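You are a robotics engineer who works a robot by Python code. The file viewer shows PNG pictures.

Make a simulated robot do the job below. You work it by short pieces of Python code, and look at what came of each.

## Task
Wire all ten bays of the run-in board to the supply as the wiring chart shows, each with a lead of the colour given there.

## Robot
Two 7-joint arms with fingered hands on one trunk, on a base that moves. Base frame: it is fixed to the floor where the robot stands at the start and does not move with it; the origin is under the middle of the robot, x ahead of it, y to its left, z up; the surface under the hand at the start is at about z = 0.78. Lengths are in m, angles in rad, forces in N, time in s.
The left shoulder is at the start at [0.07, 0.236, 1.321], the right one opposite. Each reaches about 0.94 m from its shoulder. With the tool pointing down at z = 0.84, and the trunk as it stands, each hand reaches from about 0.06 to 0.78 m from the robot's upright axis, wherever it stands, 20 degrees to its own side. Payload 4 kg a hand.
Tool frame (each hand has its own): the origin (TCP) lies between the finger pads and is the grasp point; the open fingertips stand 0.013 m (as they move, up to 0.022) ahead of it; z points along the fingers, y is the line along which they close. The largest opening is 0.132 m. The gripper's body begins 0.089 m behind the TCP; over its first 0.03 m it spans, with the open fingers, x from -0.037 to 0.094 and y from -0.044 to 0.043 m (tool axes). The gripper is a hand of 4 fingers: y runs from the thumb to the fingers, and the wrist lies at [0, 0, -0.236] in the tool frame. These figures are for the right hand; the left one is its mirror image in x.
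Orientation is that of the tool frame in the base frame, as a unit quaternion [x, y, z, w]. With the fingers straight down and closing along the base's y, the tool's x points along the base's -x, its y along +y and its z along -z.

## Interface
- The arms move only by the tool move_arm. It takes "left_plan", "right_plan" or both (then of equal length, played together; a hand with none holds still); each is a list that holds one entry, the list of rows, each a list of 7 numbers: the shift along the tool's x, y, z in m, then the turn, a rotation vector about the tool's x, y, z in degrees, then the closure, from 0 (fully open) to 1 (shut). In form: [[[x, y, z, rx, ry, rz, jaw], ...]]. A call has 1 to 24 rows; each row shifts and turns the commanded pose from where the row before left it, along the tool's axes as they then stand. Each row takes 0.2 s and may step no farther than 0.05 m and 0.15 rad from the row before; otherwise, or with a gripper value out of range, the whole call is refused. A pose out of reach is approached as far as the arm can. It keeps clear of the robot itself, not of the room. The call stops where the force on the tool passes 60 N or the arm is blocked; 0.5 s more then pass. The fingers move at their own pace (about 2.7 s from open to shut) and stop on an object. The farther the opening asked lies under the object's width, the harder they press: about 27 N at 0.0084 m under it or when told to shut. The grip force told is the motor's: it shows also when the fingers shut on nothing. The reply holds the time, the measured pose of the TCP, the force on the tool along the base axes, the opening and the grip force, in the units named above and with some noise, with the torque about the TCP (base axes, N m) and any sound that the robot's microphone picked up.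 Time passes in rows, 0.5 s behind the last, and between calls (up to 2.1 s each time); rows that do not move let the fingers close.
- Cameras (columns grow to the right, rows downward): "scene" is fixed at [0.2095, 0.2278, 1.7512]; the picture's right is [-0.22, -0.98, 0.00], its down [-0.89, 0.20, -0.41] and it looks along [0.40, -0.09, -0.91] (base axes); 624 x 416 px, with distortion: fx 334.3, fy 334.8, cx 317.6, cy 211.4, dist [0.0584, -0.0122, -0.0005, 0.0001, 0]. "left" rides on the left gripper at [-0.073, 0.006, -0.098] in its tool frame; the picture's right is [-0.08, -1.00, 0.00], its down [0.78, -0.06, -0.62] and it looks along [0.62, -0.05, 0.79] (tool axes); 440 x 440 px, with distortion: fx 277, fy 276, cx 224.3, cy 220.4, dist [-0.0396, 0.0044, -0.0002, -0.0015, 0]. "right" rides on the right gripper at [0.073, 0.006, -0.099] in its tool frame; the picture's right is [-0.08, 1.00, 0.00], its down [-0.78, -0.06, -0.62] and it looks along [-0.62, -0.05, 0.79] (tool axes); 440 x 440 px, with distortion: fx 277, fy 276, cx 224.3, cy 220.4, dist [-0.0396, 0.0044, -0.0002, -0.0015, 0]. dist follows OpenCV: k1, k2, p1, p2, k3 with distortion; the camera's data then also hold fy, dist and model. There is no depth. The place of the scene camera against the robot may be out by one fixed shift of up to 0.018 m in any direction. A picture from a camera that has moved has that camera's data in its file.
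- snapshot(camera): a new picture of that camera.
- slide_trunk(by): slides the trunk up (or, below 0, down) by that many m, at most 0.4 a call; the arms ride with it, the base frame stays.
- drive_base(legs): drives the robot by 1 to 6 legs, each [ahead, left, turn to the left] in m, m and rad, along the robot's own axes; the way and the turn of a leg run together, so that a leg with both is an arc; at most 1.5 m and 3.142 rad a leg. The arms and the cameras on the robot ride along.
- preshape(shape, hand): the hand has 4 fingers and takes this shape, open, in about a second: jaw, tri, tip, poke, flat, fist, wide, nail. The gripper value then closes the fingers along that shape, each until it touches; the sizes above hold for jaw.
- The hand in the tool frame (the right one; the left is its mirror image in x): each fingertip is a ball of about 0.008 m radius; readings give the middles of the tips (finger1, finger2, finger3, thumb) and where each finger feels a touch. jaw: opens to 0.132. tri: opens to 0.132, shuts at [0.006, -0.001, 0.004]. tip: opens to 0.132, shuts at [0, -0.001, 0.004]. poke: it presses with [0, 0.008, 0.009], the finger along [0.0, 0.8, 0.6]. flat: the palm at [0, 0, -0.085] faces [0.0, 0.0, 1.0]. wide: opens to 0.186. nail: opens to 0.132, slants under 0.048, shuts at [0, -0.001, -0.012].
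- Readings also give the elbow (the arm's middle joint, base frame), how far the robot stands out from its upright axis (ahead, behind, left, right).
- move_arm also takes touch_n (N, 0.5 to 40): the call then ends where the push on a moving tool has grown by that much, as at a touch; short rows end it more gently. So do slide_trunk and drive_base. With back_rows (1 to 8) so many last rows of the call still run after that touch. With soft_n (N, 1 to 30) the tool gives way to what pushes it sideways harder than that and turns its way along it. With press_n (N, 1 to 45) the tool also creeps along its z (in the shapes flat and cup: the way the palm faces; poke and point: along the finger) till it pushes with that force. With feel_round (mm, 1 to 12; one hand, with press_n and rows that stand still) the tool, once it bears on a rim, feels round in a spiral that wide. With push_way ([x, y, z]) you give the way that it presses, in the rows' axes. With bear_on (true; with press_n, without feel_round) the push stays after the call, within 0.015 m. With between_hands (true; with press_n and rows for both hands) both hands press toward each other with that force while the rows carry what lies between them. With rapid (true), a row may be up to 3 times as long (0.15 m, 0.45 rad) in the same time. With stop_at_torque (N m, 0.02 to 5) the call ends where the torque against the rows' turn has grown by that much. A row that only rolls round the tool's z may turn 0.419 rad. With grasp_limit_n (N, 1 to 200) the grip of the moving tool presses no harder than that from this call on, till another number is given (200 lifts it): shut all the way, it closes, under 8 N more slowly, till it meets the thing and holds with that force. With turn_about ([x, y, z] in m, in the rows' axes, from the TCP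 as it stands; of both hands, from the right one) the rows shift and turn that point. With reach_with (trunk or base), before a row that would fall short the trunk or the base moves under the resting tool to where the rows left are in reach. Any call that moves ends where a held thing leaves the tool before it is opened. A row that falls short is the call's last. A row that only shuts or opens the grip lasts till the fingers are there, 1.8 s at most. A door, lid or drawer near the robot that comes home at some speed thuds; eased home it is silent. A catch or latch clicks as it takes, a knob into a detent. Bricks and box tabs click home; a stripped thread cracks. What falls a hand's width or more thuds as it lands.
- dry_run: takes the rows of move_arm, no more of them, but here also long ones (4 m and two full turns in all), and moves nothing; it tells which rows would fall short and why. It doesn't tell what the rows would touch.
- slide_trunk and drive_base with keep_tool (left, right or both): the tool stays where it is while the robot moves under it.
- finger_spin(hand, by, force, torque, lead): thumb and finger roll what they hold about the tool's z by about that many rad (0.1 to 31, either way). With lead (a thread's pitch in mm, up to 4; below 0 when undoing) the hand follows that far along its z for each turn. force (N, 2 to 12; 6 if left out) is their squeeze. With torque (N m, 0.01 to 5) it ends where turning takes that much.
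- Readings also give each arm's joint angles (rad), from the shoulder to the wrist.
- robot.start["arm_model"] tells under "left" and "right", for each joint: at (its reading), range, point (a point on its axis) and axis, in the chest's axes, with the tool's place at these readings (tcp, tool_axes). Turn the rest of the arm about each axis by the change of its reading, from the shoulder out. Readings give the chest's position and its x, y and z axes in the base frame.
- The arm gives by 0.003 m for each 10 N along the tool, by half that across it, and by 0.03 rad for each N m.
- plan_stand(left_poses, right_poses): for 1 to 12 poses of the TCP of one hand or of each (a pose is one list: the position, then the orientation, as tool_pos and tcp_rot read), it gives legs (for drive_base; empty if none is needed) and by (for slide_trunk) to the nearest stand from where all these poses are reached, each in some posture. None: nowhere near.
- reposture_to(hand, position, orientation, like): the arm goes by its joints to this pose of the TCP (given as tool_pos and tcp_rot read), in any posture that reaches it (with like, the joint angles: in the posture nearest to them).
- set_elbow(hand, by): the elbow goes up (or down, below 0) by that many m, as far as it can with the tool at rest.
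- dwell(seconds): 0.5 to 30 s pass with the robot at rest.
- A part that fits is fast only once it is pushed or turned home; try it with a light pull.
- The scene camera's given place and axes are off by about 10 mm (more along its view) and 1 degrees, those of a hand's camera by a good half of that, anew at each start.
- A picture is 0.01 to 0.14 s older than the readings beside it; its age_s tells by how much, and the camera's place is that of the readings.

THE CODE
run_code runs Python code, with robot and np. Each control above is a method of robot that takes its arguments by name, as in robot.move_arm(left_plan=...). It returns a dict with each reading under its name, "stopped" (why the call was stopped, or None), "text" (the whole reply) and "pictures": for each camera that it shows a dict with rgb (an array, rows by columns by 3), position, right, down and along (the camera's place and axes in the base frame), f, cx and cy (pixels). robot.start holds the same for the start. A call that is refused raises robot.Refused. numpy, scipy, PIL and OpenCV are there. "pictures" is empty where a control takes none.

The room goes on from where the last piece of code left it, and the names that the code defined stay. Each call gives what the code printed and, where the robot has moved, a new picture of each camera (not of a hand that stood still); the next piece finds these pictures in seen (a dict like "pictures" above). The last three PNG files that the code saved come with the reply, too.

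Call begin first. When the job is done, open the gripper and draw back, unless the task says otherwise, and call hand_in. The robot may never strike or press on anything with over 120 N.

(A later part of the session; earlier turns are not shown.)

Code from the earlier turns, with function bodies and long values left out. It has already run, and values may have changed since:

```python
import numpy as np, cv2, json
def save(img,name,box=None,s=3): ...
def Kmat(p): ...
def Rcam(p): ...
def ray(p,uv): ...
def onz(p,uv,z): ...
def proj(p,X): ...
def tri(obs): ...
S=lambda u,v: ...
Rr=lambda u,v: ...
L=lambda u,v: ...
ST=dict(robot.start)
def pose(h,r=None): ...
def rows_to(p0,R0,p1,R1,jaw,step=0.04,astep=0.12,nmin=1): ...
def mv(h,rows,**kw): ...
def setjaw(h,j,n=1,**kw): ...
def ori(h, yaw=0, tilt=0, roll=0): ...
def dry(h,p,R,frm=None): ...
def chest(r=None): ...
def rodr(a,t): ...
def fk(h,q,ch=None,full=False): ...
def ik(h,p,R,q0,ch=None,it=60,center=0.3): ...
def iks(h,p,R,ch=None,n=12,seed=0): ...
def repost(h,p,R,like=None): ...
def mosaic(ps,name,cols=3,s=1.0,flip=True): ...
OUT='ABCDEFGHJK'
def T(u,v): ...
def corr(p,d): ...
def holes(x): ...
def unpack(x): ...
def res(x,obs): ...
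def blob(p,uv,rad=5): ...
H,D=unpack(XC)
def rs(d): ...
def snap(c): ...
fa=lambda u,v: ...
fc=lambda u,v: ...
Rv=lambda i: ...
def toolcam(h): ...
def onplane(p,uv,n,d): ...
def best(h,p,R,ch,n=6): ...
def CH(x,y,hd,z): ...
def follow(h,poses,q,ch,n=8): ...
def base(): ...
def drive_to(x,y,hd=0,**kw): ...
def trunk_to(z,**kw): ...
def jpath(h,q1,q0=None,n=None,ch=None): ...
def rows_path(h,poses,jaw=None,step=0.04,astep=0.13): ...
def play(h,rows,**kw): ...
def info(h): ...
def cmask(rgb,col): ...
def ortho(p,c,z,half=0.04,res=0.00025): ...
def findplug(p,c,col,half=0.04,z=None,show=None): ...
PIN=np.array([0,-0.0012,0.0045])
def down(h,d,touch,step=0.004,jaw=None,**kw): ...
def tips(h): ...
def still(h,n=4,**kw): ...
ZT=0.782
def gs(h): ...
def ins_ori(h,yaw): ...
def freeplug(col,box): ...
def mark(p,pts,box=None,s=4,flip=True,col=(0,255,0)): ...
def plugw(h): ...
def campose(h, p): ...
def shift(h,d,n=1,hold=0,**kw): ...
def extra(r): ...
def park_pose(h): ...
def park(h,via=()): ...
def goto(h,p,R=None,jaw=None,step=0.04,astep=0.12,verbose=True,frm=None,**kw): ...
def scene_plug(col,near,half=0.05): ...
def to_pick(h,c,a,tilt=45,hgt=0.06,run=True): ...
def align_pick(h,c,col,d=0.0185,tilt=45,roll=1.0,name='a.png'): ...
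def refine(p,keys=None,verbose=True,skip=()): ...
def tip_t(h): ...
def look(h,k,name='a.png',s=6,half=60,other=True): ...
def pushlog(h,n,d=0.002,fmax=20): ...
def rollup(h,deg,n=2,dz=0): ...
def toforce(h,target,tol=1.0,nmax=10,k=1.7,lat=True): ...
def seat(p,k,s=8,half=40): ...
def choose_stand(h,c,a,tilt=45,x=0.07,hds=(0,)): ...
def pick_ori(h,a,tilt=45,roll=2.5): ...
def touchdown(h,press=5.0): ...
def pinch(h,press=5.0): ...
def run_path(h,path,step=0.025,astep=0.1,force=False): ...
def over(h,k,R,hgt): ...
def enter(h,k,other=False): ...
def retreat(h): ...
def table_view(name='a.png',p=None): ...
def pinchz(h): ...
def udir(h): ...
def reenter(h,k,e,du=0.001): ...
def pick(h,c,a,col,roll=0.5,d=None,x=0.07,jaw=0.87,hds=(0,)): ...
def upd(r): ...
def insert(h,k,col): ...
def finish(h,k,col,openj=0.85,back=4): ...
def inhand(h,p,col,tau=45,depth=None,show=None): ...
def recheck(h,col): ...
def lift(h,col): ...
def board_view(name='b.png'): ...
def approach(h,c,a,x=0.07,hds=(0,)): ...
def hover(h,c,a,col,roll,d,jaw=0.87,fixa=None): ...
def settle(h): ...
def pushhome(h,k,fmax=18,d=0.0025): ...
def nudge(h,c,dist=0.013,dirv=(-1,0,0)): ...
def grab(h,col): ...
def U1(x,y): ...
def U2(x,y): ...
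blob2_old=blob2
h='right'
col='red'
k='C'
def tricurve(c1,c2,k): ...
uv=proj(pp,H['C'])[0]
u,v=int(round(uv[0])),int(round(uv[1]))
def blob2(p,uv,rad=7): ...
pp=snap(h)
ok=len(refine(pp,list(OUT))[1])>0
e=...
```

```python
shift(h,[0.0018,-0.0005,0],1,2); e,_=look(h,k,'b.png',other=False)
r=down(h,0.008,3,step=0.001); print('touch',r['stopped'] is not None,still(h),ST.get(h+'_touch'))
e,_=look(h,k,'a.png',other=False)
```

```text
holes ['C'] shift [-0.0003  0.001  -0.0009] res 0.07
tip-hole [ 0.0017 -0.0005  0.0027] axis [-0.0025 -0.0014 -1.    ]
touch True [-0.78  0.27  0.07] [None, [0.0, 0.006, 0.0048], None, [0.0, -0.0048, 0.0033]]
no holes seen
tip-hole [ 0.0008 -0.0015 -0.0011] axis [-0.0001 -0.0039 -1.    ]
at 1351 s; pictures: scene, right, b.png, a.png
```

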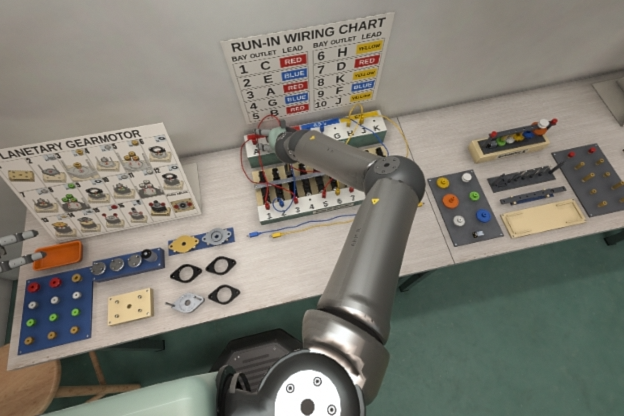

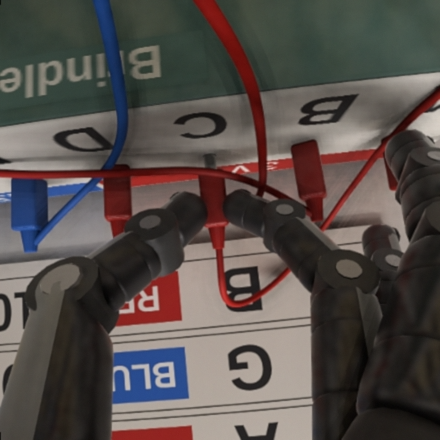

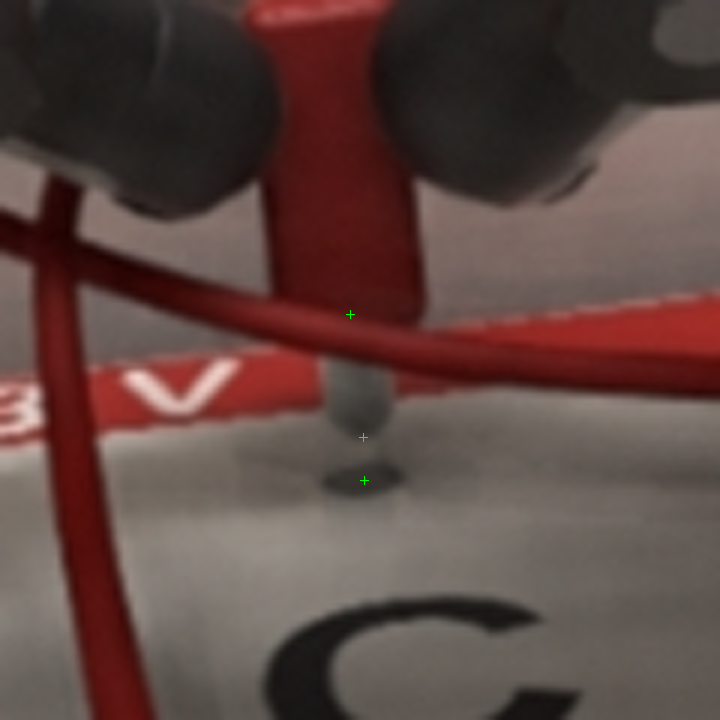

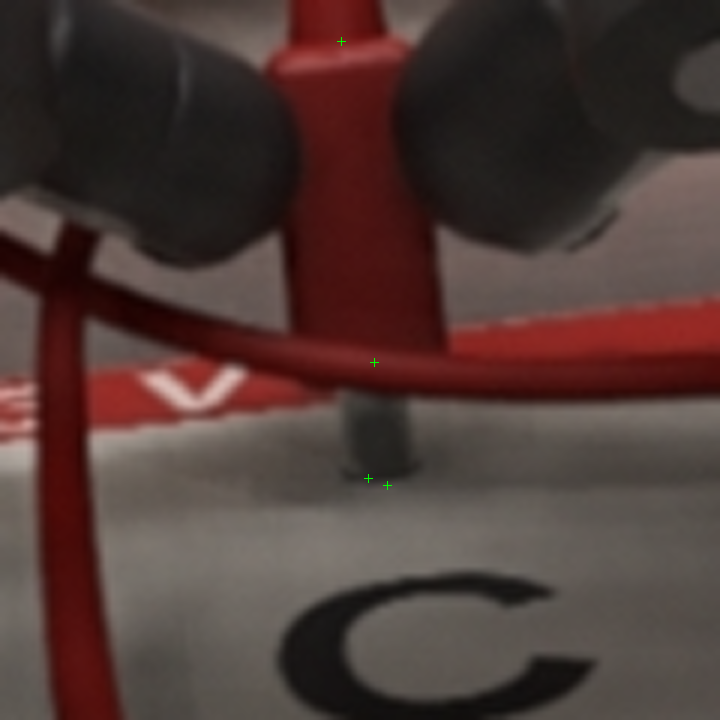

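```python
e=pushhome(h,k); print(ST.get(h+'_touch'))
```

```text
1.4:4/1 1.9:5/2 2.2:7/2 4.3:10/3 4.2:13/4 4.6:16/4 8.5:15/4 8.9:19/6
no holes seen
tip-hole [ 0.0002  0.0001 -0.0097] axis [ 0.0096  0.0128 -0.9999]
[None, [0.0005, 0.0066, 0.0042], None, [0.0003, -0.0044, 0.0029]]
at 1358 s; pictures: scene, right, b.png
```

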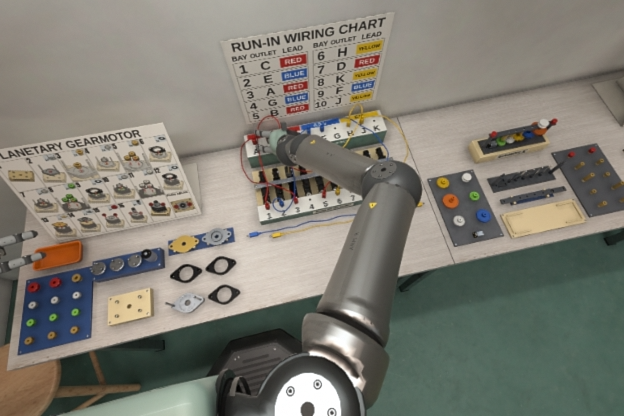

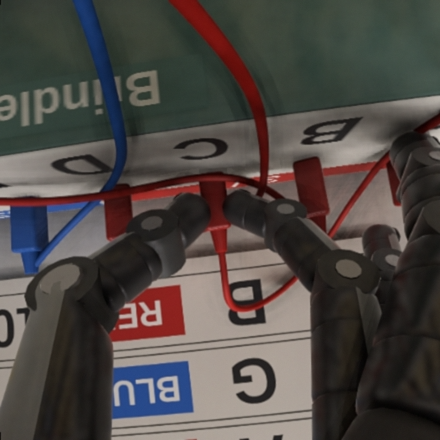

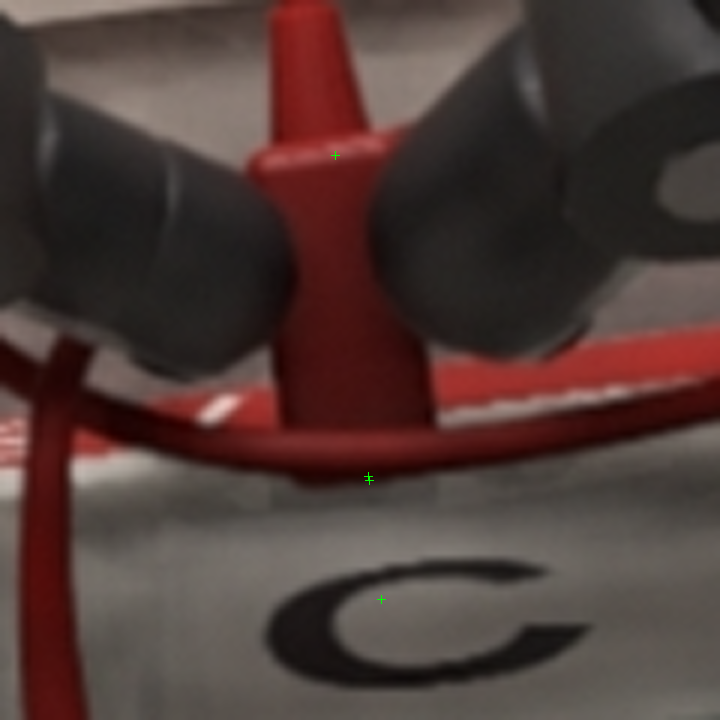

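```python
z0=pose(h)[0][2]
for i in range(3):
    r=shift(h,[0,0,-0.002],1,3); print(round((z0-r[h+'_tool_pos'][2])*1000,1),r[h+'_mean force'],r[h+'_ft_torque'],r.get(h+'_touch'),r[h+'_finger_force'])
    if r[h+'_mean force'][2]>22: break
e,_=look(h,k,'b.png',s=8,half=45,other=False)
```

```text
-0.9 [-6.25, -3.64, 21.27] [0.44, 0.09, 0.06] [[0.0278, 0.0774, 0.0087], [-0.0004, 0.007, 0.0041], None, [0.0001, -0.0047, 0.0042]] 26.7
-0.5 [-8.42, -3.51, 25.42] [0.51, 0.06, 0.09] [[0.028, 0.0785, 0.008], [0.0002, 0.0067, 0.0037], None, [-0.0001, -0.0047, 0.0033]] 26.9
no holes seen
tip-hole [ 0.0008 -0.0003 -0.0094] axis [ 0.013   0.0149 -0.9998]
at 1360 s; pictures: scene, b.png
```

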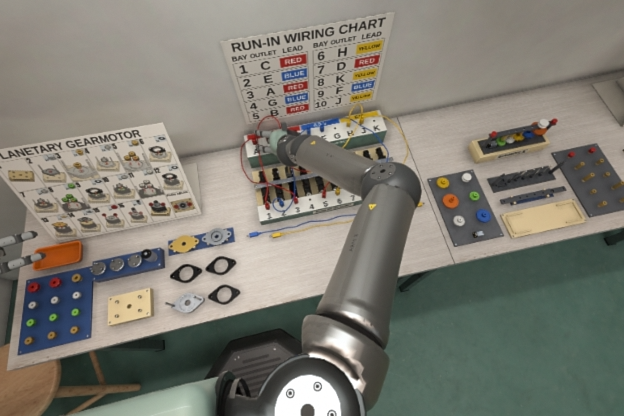

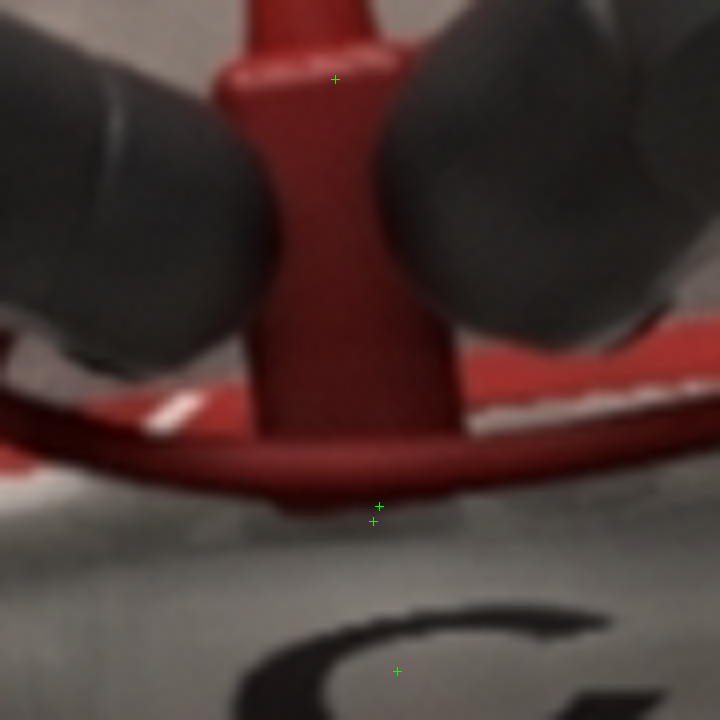

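```python
for i in range(2):
    r=rollup(h,1.6,2,dz=0.001); print(round((z0-r[h+'_tool_pos'][2])*1000,1),r[h+'_mean force'],r[h+'_ft_torque'],r.get(h+'_touch'),r[h+'_finger_force'])
for i in range(3):
    if r[h+'_mean force'][2]>21: break
    r=shift(h,[0,0,-0.002],1,3); print(round((z0-r[h+'_tool_pos'][2])*1000,1),r[h+'_mean force'],r[h+'_ft_torque'],r.get(h+'_touch'),r[h+'_finger_force'])
e,_=look(h,k,'b.png',s=8,half=45,other=False)
```

```text
0.9 [-7.69, -2.49, 23.25] [0.13, -0.03, -0.09] [None, [0.0002, 0.0069, 0.0041], None, [0.0002, -0.0047, 0.003]] 26.8
1.0 [-7.81, -2.7, 21.72] [0.06, -0.05, 0.02] [None, [-0.0003, 0.0068, 0.0043], None, [0.0001, -0.0052, 0.0023]] 26.9
no holes seen
tip-hole [ 0.0002  0.001  -0.0114] axis [ 0.0141  0.0608 -0.9981]
at 1362 s; pictures: scene, right, b.png
```

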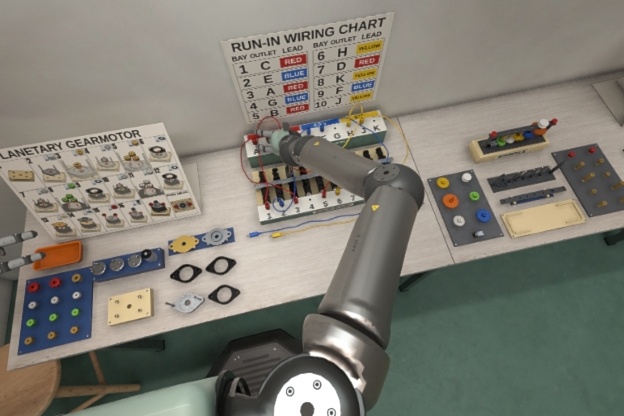

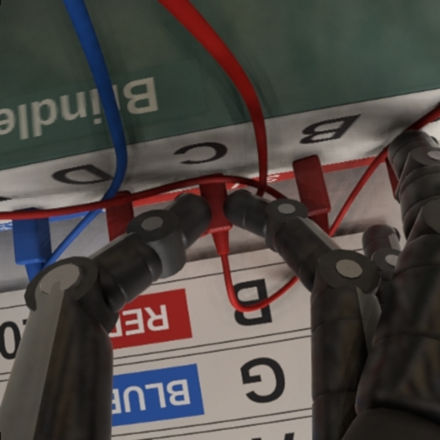

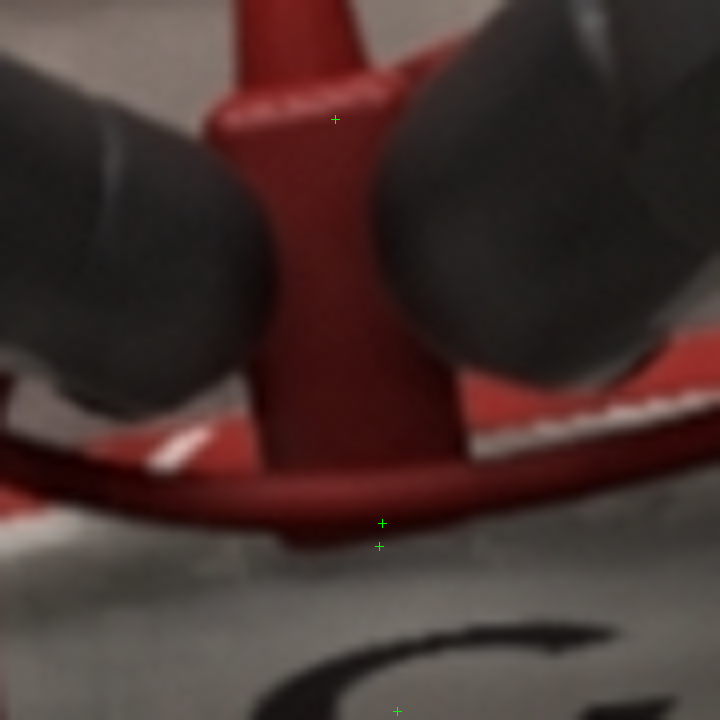

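```python
print(finish(h,k,col))
p=snap(h); save(p['rgb'][110:260,70:370][::-1,::-1].copy(),'a.png',None,4)
```

```text
toforce 0.5 [(0.8722, np.float64(15.5)), (0.8726, np.float64(6.8)), (0.8729, np.float64(2.9)), (0.8729, np.float64(1.9))] [ 0.08 -0.2   1.91]
toforce -3 [(0.874, np.float64(-0.8)), (0.874, np.float64(-3.5))] [-0.9  -0.3  -3.54]
reseat [-2.3, -2.68, 9.73]
toforce 2.5 [(0.8733, np.float64(6.1)), (0.8734, np.float64(3.7))] [-0.85 -0.63  3.68]
open 0.0219 [-0.27, -1.1, 1.59] HELD
None [-0.1, 0.4, -0.4]
no holes seen
True
at 1378 s; pictures: scene, right, c.png, a.png
```

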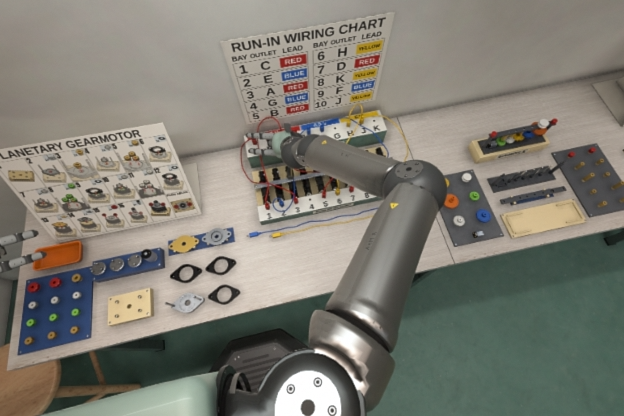

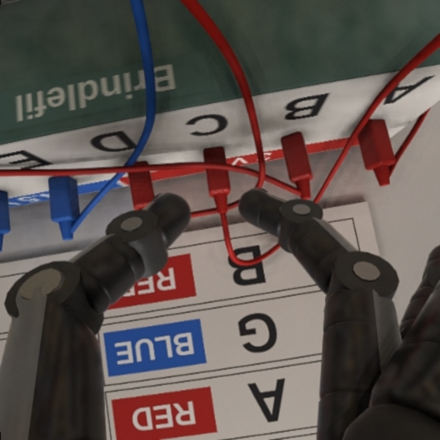

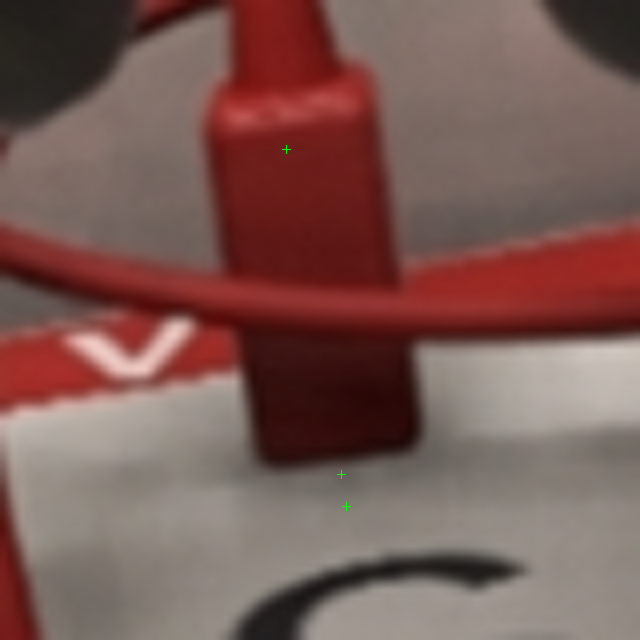

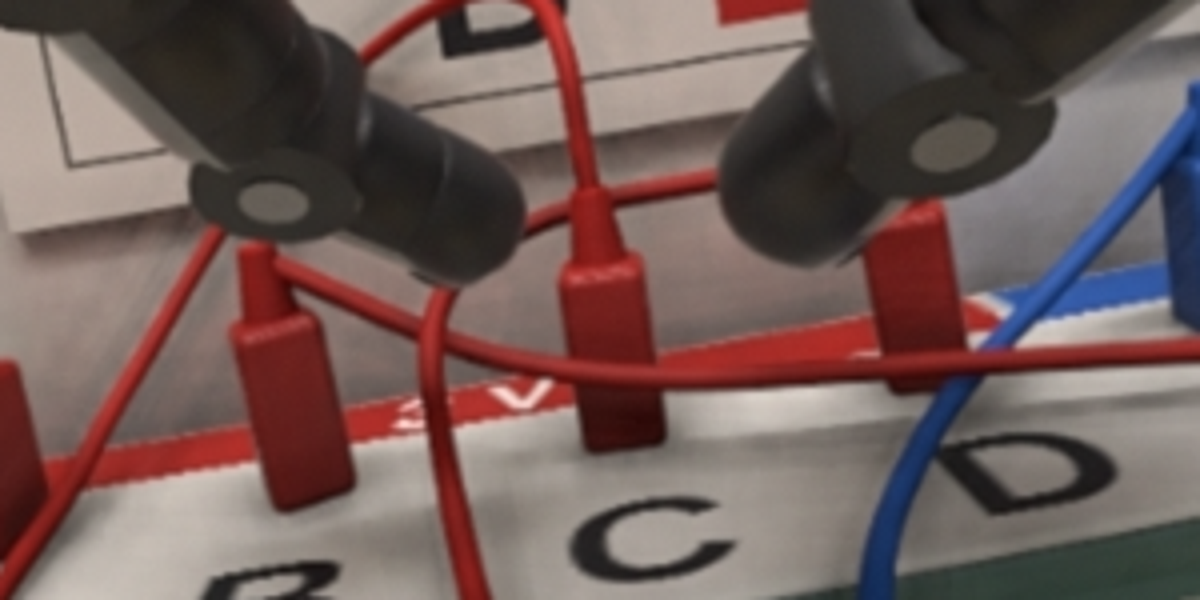

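```python
retreat(h); drive_to(0.06,0.12); PL=table_view(); board_view()
```

```text
right [0.5527, 0.1333, 1.0807] q [1.801, 1.536, -1.744, 2.423, -1.19, -0.415, 0.798] el [0.1916, -0.0887, 1.3349] F [0.3, 0.0, 0.7] w 0.0199 grip 0.1
base [0.053, 0.118, -0.002] None
0 yellow [ 0.558 -0.162] [ 0.06 -1.  ]
1 blue [ 0.576 -0.094] [ 0.03 -1.  ]
2 yellow [0.556 0.286] [0.03 1.  ]
3 blue [0.574 0.354] [0.02 1.  ]
at 1384 s; pictures: scene, right, left, a.png, b.png
```

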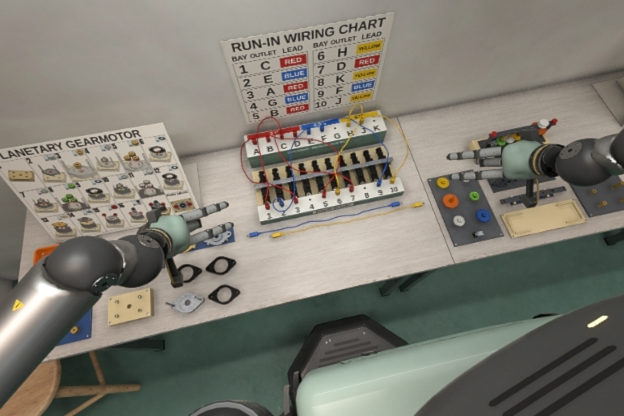

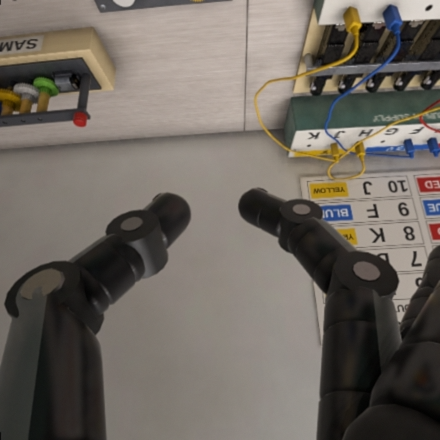

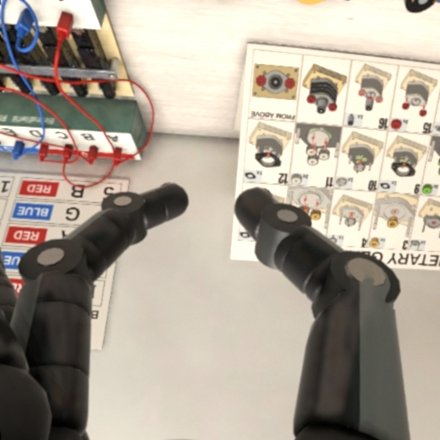

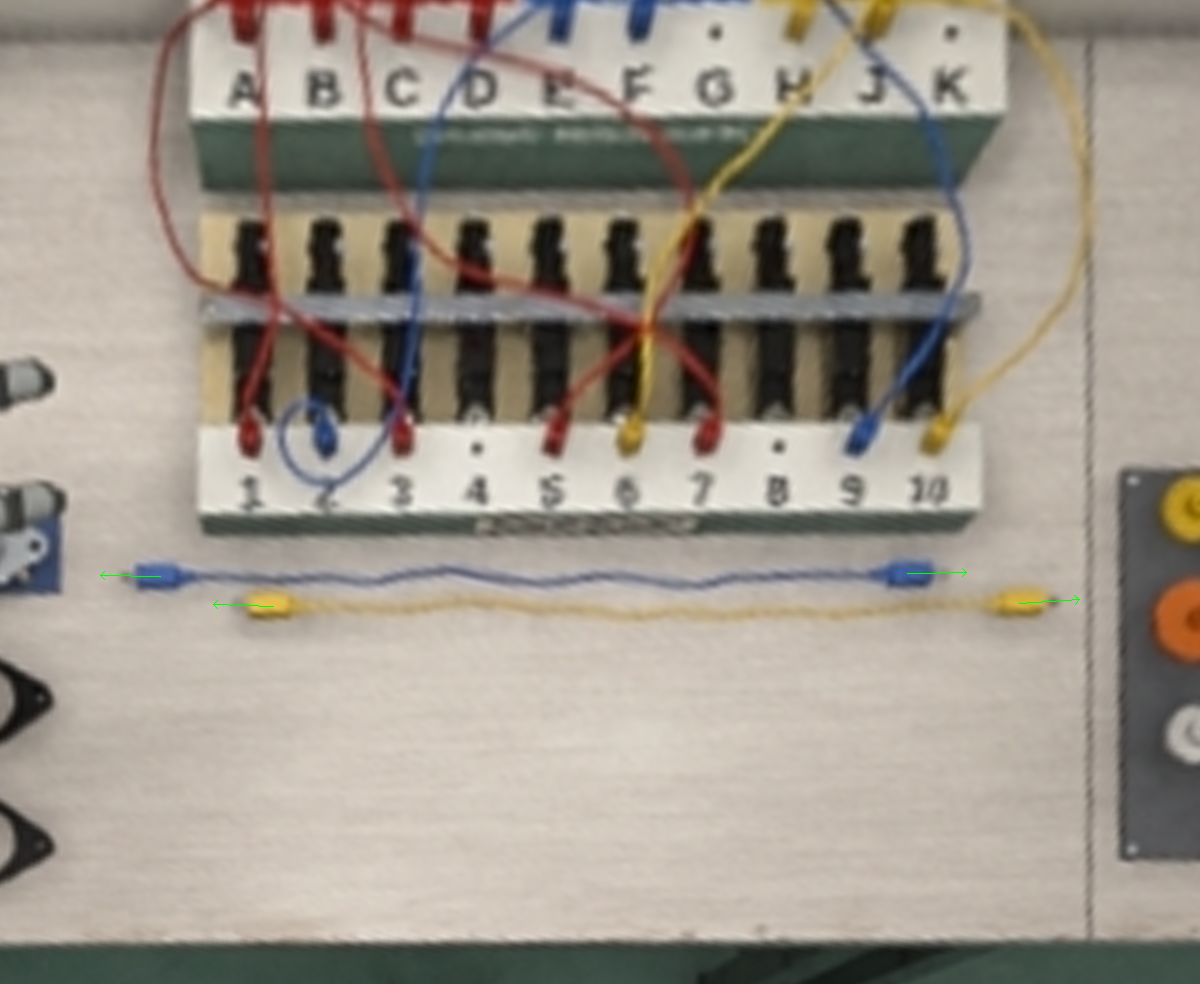

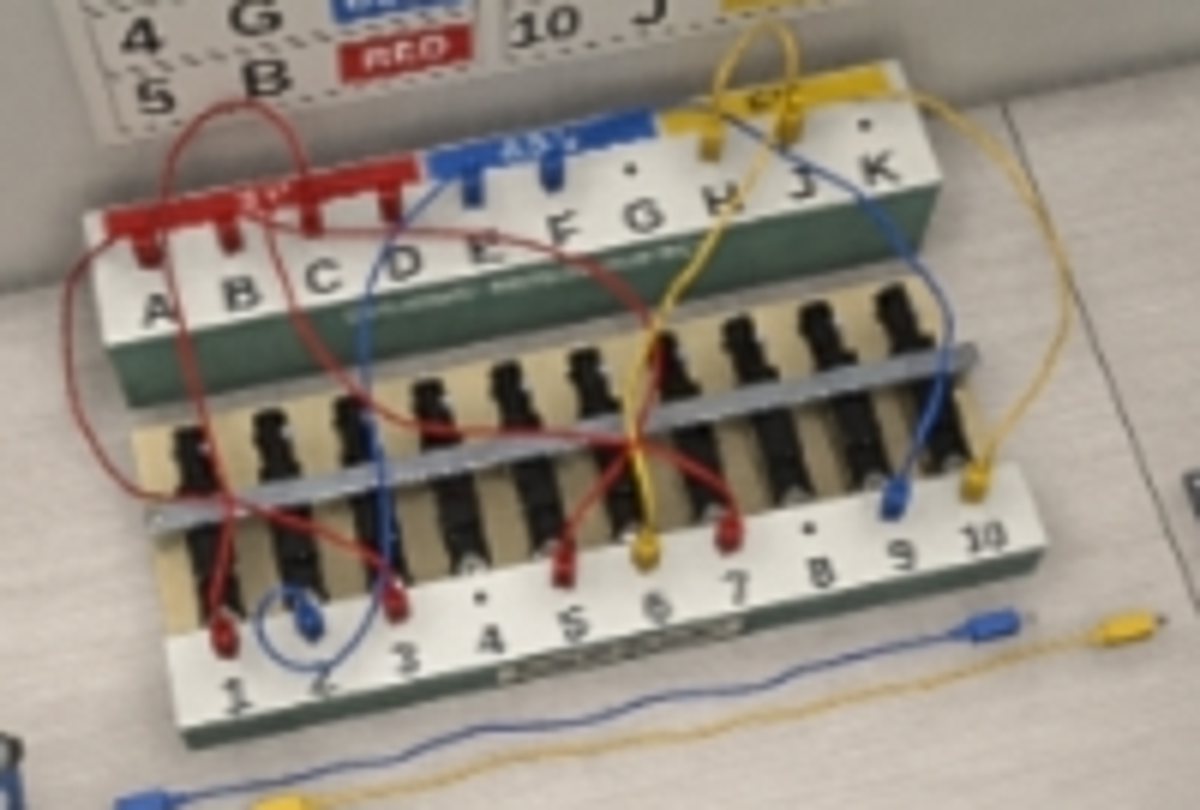

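```python
def hover2(h,c,a,col,roll,d,tilt,jaw=0.87):
    for hgt in (0.045,0.025):
        p=snap(h); c,a2,w=findplug(p,c,col,show='a.png')
        if w>0.0106: a=a2
        Rk=pick_ori(h,a,tilt,roll); g=c-a*(d-0.013); print('plug',c,a2,round(w,4))
        goto(h,np.r_[g[:2],ZT+hgt]-Rk.apply(PIN),Rk,frm=campose(h,p),step=0.015,verbose=False)
    setjaw(h,jaw,2)
    p=snap(h); c,a2,w=findplug(p,c,col,show='a.png'); g=c-a*(d-0.013); pc,Rc=campose(h,p); e=g-(pc+Rc.apply(PIN)); e[2]=0
    print('plug',c,a2,round(w,4),'rest',e)
    if np.linalg.norm(e)>0.0006: shift(h,e,1,1)
    return c,a
h='right'; col='yellow'
c,a=PL[0][1],PL[0][2]
ok=approach(h,c,a); print(ok)
```

```text
[(np.float64(0.14), np.float64(0.338), 0, np.float64(1.58)), (np.float64(0.24), np.float64(0.388), 0, np.float64(1.51)), (np.float64(0.37), np.float64(0.438), 0, np.float64(1.41)), (np.float64(0.36), np.float64(0.488), 0, np.float64(1.28)), (np.float64(0.38), np.float64(0.538), 0, np.float64(1.15)), (np.float64(0.5), np.float64(0.588), 0, np.float64(1.0))]
base [0.0753, 0.5773, 0.002] None
[ 0.63  1.03 -0.87  1.05 -0.93 -1.05 -1.99] 0.0 0.54
every row is in reach
[[0.59, 0.17, 1.08], [0.63, 0.13, 1.07], [0.67, 0.08, 1.06], [0.68, 0.04, 1.03], [0.69, -0.01, 1.0], [0.67, -0.06, 0.95], [0.63, -0.11, 0.9], [0.56, -0.15, 0.84]]
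right [0.5572, -0.1472, 0.8428] q [1.367, 0.976, -2.189, 1.072, -0.984, -0.529, -1.342] el [0.3473, 0.0673, 1.2671] F [0.9, 0.0, 1.0] w 0.0237 grip 0.1
True
at 1394 s; pictures: scene, right, left
```

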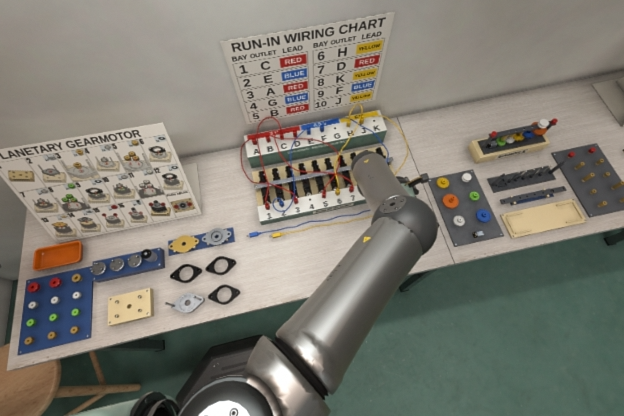

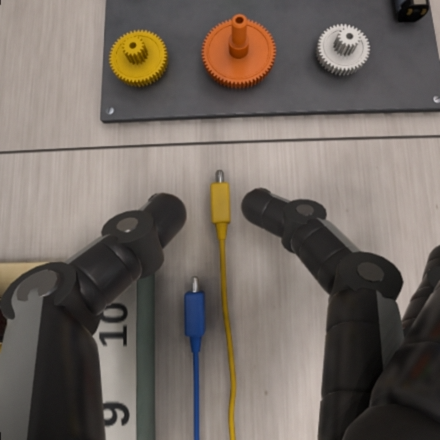

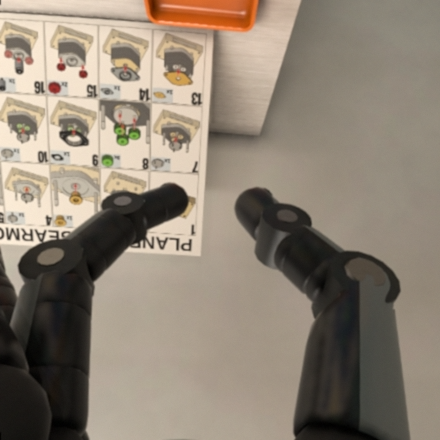

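```python
c,a=hover2(h,c,a,col,1.0,0.013,25); z=settle(h); print(z,ST.get(h+'_touch'))
```

```text
plug [ 0.557  -0.1622  0.788 ] [ 0.0091 -1.      0.    ] 0.0118
plug [ 0.5567 -0.1635  0.788 ] [ 0.0206 -0.9998  0.    ] 0.0122
plug [ 0.5576 -0.1631  0.788 ] [ 0.0245 -0.9997  0.    ] 0.0121 rest [0.0007 0.0008 0.    ]
touch True tips z [0.816  0.7917 0.7987 0.7922] touch [None, None, None, [-0.0059, -0.0191, 0.015]]
pinch z 0.7916 [0.67, 0.38, 4.04] [0.0, -0.11, 0.02] [0.8136 0.7897 0.7963 0.7914]
0.7916 [None, None, None, [-0.006, -0.0183, 0.014]]
at 1403 s; pictures: scene, right, a.png, b.png
```

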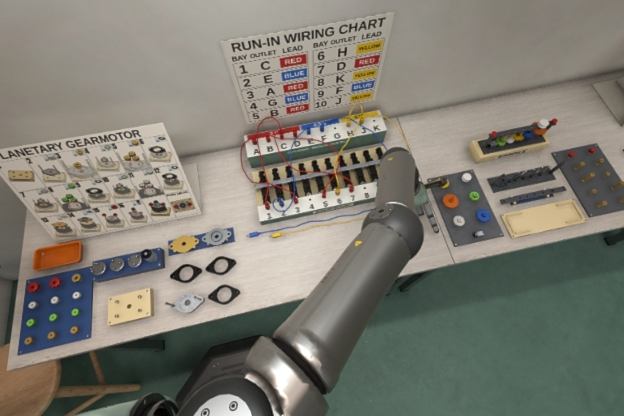

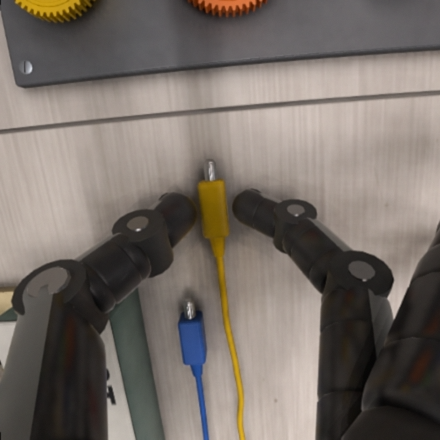

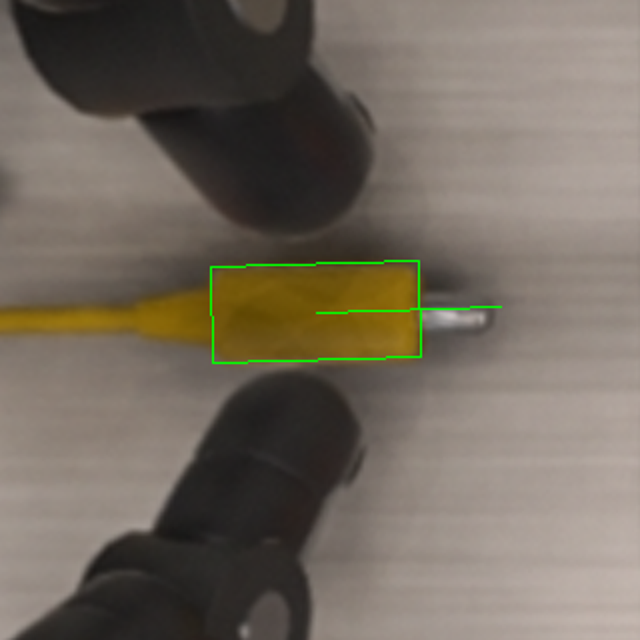

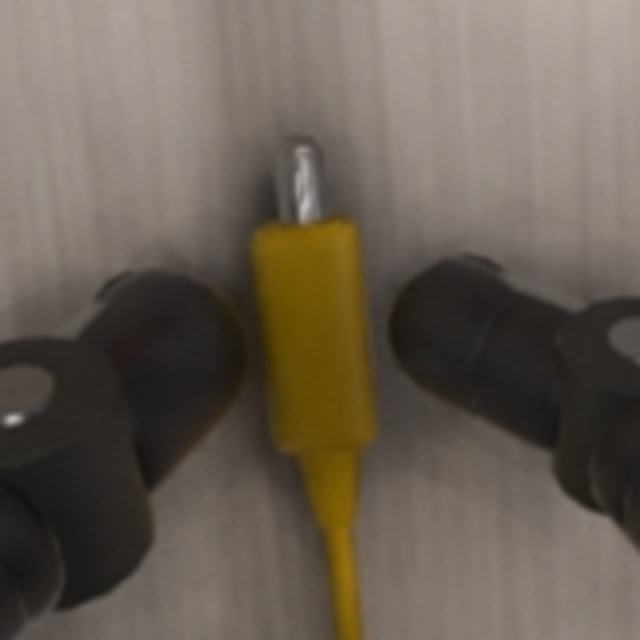

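```python
def relocate(h,c,d,rot=0):
    setjaw(h,1.0,3,grasp_limit_n=3.5); upd(robot.dwell(seconds=0.5)); gs(h)
    down(h,-0.012,None,step=0.004); setjaw(h,1.0,2,grasp_limit_n=8)
    shift(h,d,max(3,int(np.linalg.norm(d)/0.008)),1)
    r=down(h,0.02,2.5,step=0.001); z=pinchz(h)[1]; print('set down',r['stopped'] is not None,z)
    if z>0.7945:
        r=down(h,z-0.7925,4,step=0.001); print('again',r['stopped'] is not None,pinchz(h)[1])
    setjaw(h,0.87,3); shift(h,[0,0,0.035],4,1); setjaw(h,0.82,1); return c+np.array(d)
c=relocate(h,c,[-0.05,0.006,0])
c,a=hover(h,c,a,col,2.0,0.0185); z=settle(h); print(z)
if z<0.793: grab(h,col)
```

```text
1404.8 [ 0.0231  0.0903 -0.002  -0.0001  0.0109  0.005  -0.0226  0.091  -0.0042  0.0004 -0.0155  0.0032] 3.3 0.0077 [None, [0.0003, 0.0048, 0.0051], None, [-0.0023, -0.0114, 0.0097]]
set down True 0.7915
plug [ 0.5074 -0.1572  0.788 ] [-0.0011 -1.      0.    ] 0.012
plug [ 0.507  -0.1568  0.788 ] [-0.0049 -1.      0.    ] 0.0117
plug [ 0.5074 -0.1584  0.788 ] [-0.0015 -1.      0.    ] 0.0117 rest [ 0.001  -0.0003  0.    ]
touch True tips z [0.8226 0.793  0.7904 0.7916] touch None
pinch z 0.7921 [1.22, -1.02, 5.1] [-0.04, -0.12, -0.01] [0.8228 0.7934 0.7904 0.7922]
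0.7921
1426.7 [ 0.023   0.0918 -0.0036 -0.0001  0.0124  0.0048 -0.0226  0.0944 -0.0064  0.0002 -0.0144  0.0044] 3.8 0.0079 [None, [0.0001, 0.0059, 0.0055], [-0.0265, 0.0942, -0.0012], [-0.003, -0.0097, 0.0083]]
z 0.792 [0.14, 0.15, 5.7] [0.05, 0.24, -0.03]
1430.0 [ 0.0223  0.0885 -0.0011 -0.0003  0.0113  0.0052 -0.0233  0.0781  0.0034  0.     -0.011   0.0033] 11.9 0.0078 [None, [0.0005, 0.0058, 0.0053], None, [-0.0001, -0.006, 0.0042]]
inhand front 0.0180 lat 0.0004 slope -0.021 width 0.0113
at 1430 s; pictures: scene, right, a.png, b.png
```

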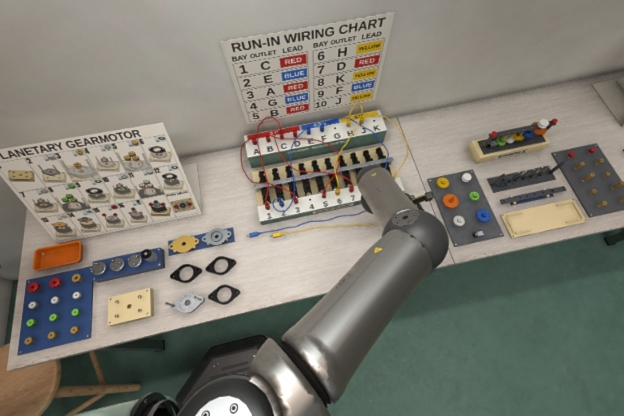

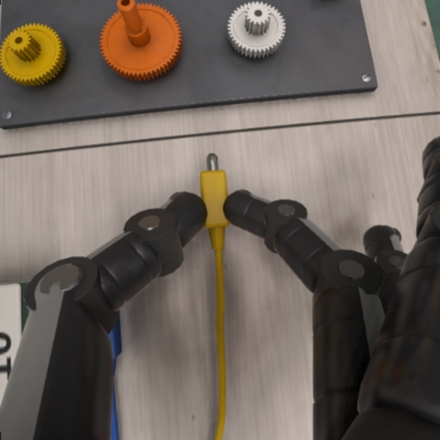

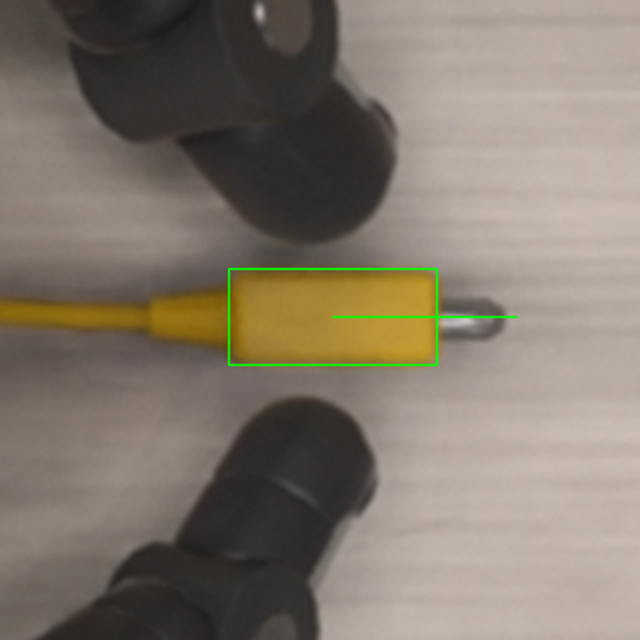

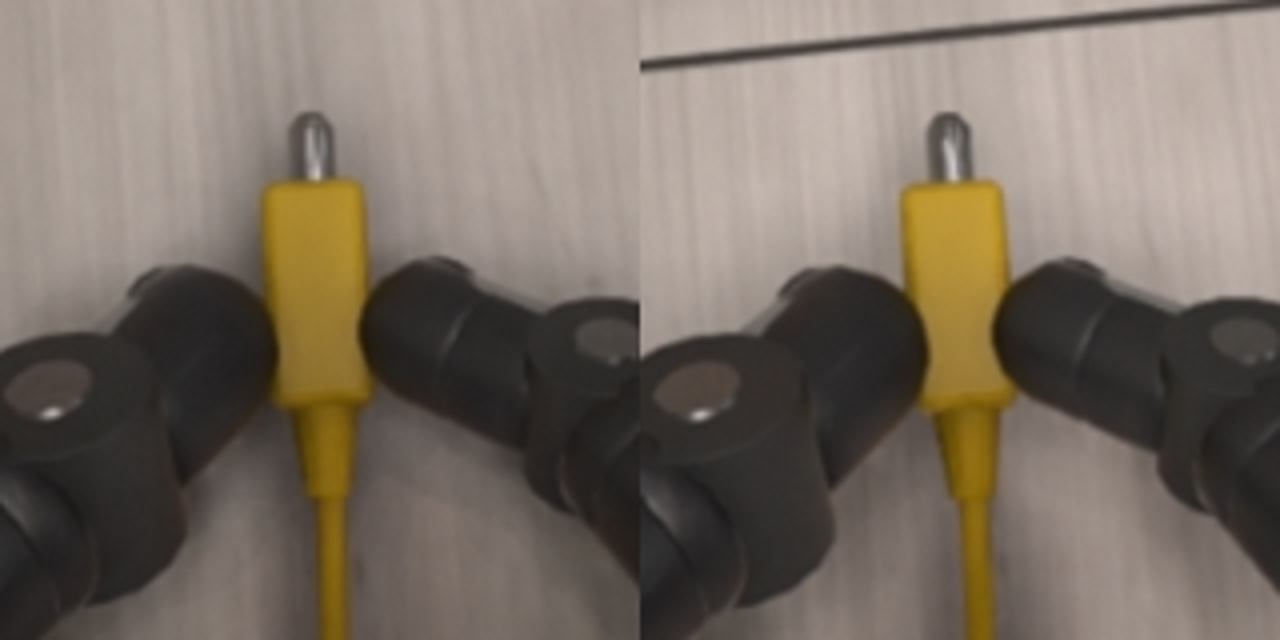

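```python
p,R=pose(h)
ok=run_path(h,[(np.array([0.47,-0.13,0.86]),R),(np.array([0.34,-0.10,0.87]),R),(np.array([0.32,-0.17,0.87]),R)]); print(ok)
PL=table_view()
```

```text
right [0.3207, -0.1707, 0.8705] q [1.288, 1.634, -2.066, 1.721, -0.93, -0.867, -1.424] el [0.1423, -0.0061, 1.3151] F [-0.1, 0.5, -0.6] w 0.0078 grip 12.3
True
0 blue [ 0.576 -0.094] [ 0.03 -1.  ]
1 yellow [0.508 0.208] [0.57 0.82]
2 blue [0.574 0.354] [0.02 1.  ]
at 1433 s; pictures: scene, right, a.png
```

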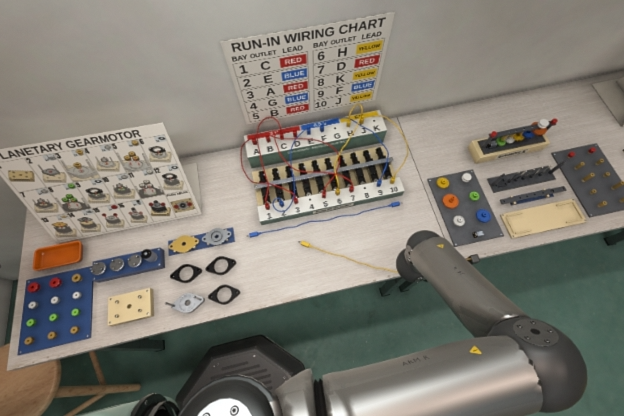

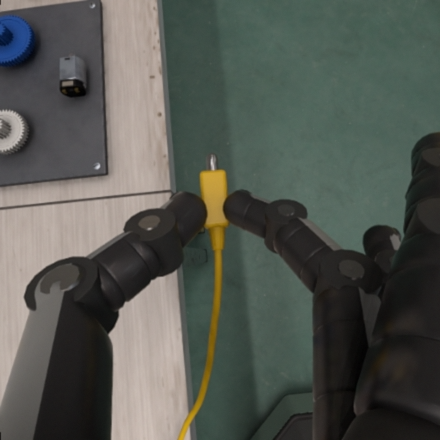

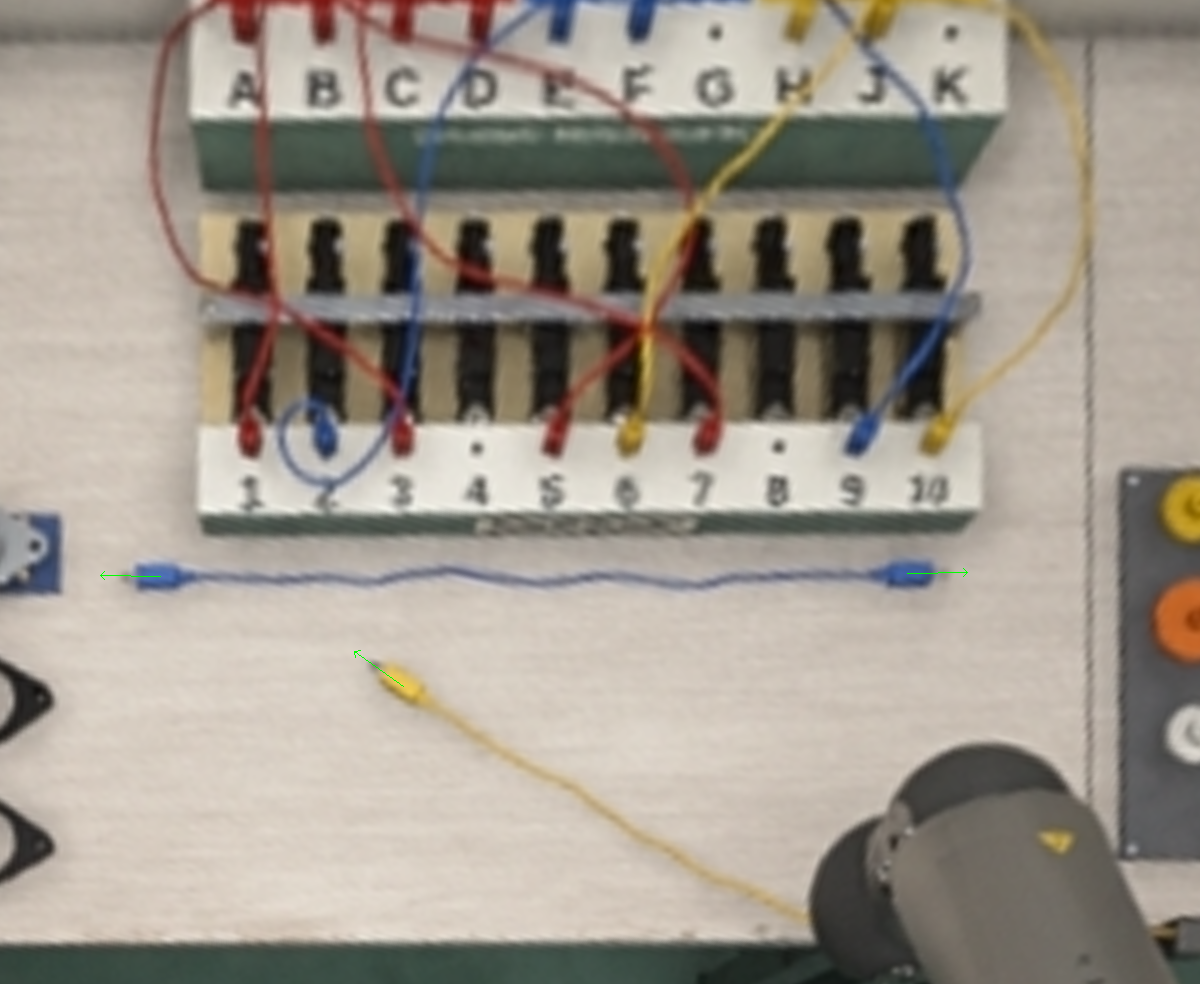

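```python
k='8'; Ri=ins_ori(h,0); p,R=pose(h); print(p,H[k])
path=[(np.array([0.44,-0.19,0.90]),R),(np.array([0.52,-0.19,0.96]),ori(h,75,15)),(np.array([0.56,-0.12,1.02]),ori(h,50,-20))]
ok=run_path(h,path); print(ok)
if ok:
    drive_to(0.065,0.30,keep_tool=h)
    ok=run_path(h,[(np.array([0.60,-0.02,1.0]),Ri),(over(h,k,Ri,0.07),Ri),(over(h,k,Ri,0.03),Ri)]); print(ok)
    recheck(h,col); look(h,k,other=False); print(tips(h))
```

```text
[ 0.3207 -0.1707  0.8705] [ 0.6383 -0.0096  0.8162]
right [0.5587, -0.1191, 1.0188] q [1.782, 1.148, -2.19, 0.583, -1.332, 0.744, -1.395] el [0.3075, 0.0357, 1.3449] F [0.4, 1.1, -0.3] w 0.0078 grip 11.7
True
base [0.0599, 0.3036, -0.0] None
right [0.6303, -0.0093, 0.8774] q [1.283, 1.141, -2.07, 1.963, -0.037, -0.757, 0.241] el [0.2905, -0.2354, 1.2688] F [-0.4, 0.6, -0.6] w 0.0074 grip 12.0
True
inhand front 0.0184 lat -0.0001 slope -0.048 width 0.0114
holes ['8'] shift [-0.0005  0.0008 -0.001 ] res 0.08
tip-hole [-0.0007 -0.      0.0305] axis [ 0.0037 -0.031  -0.9995]
[[ 0.6167  0.0683  0.8597]
 [ 0.6345  0.0015  0.8742]
 [ 0.6484  0.0682  0.8923]
 [ 0.6329 -0.0223  0.8748]]
at 1448 s; pictures: scene, right, left, a.png
```

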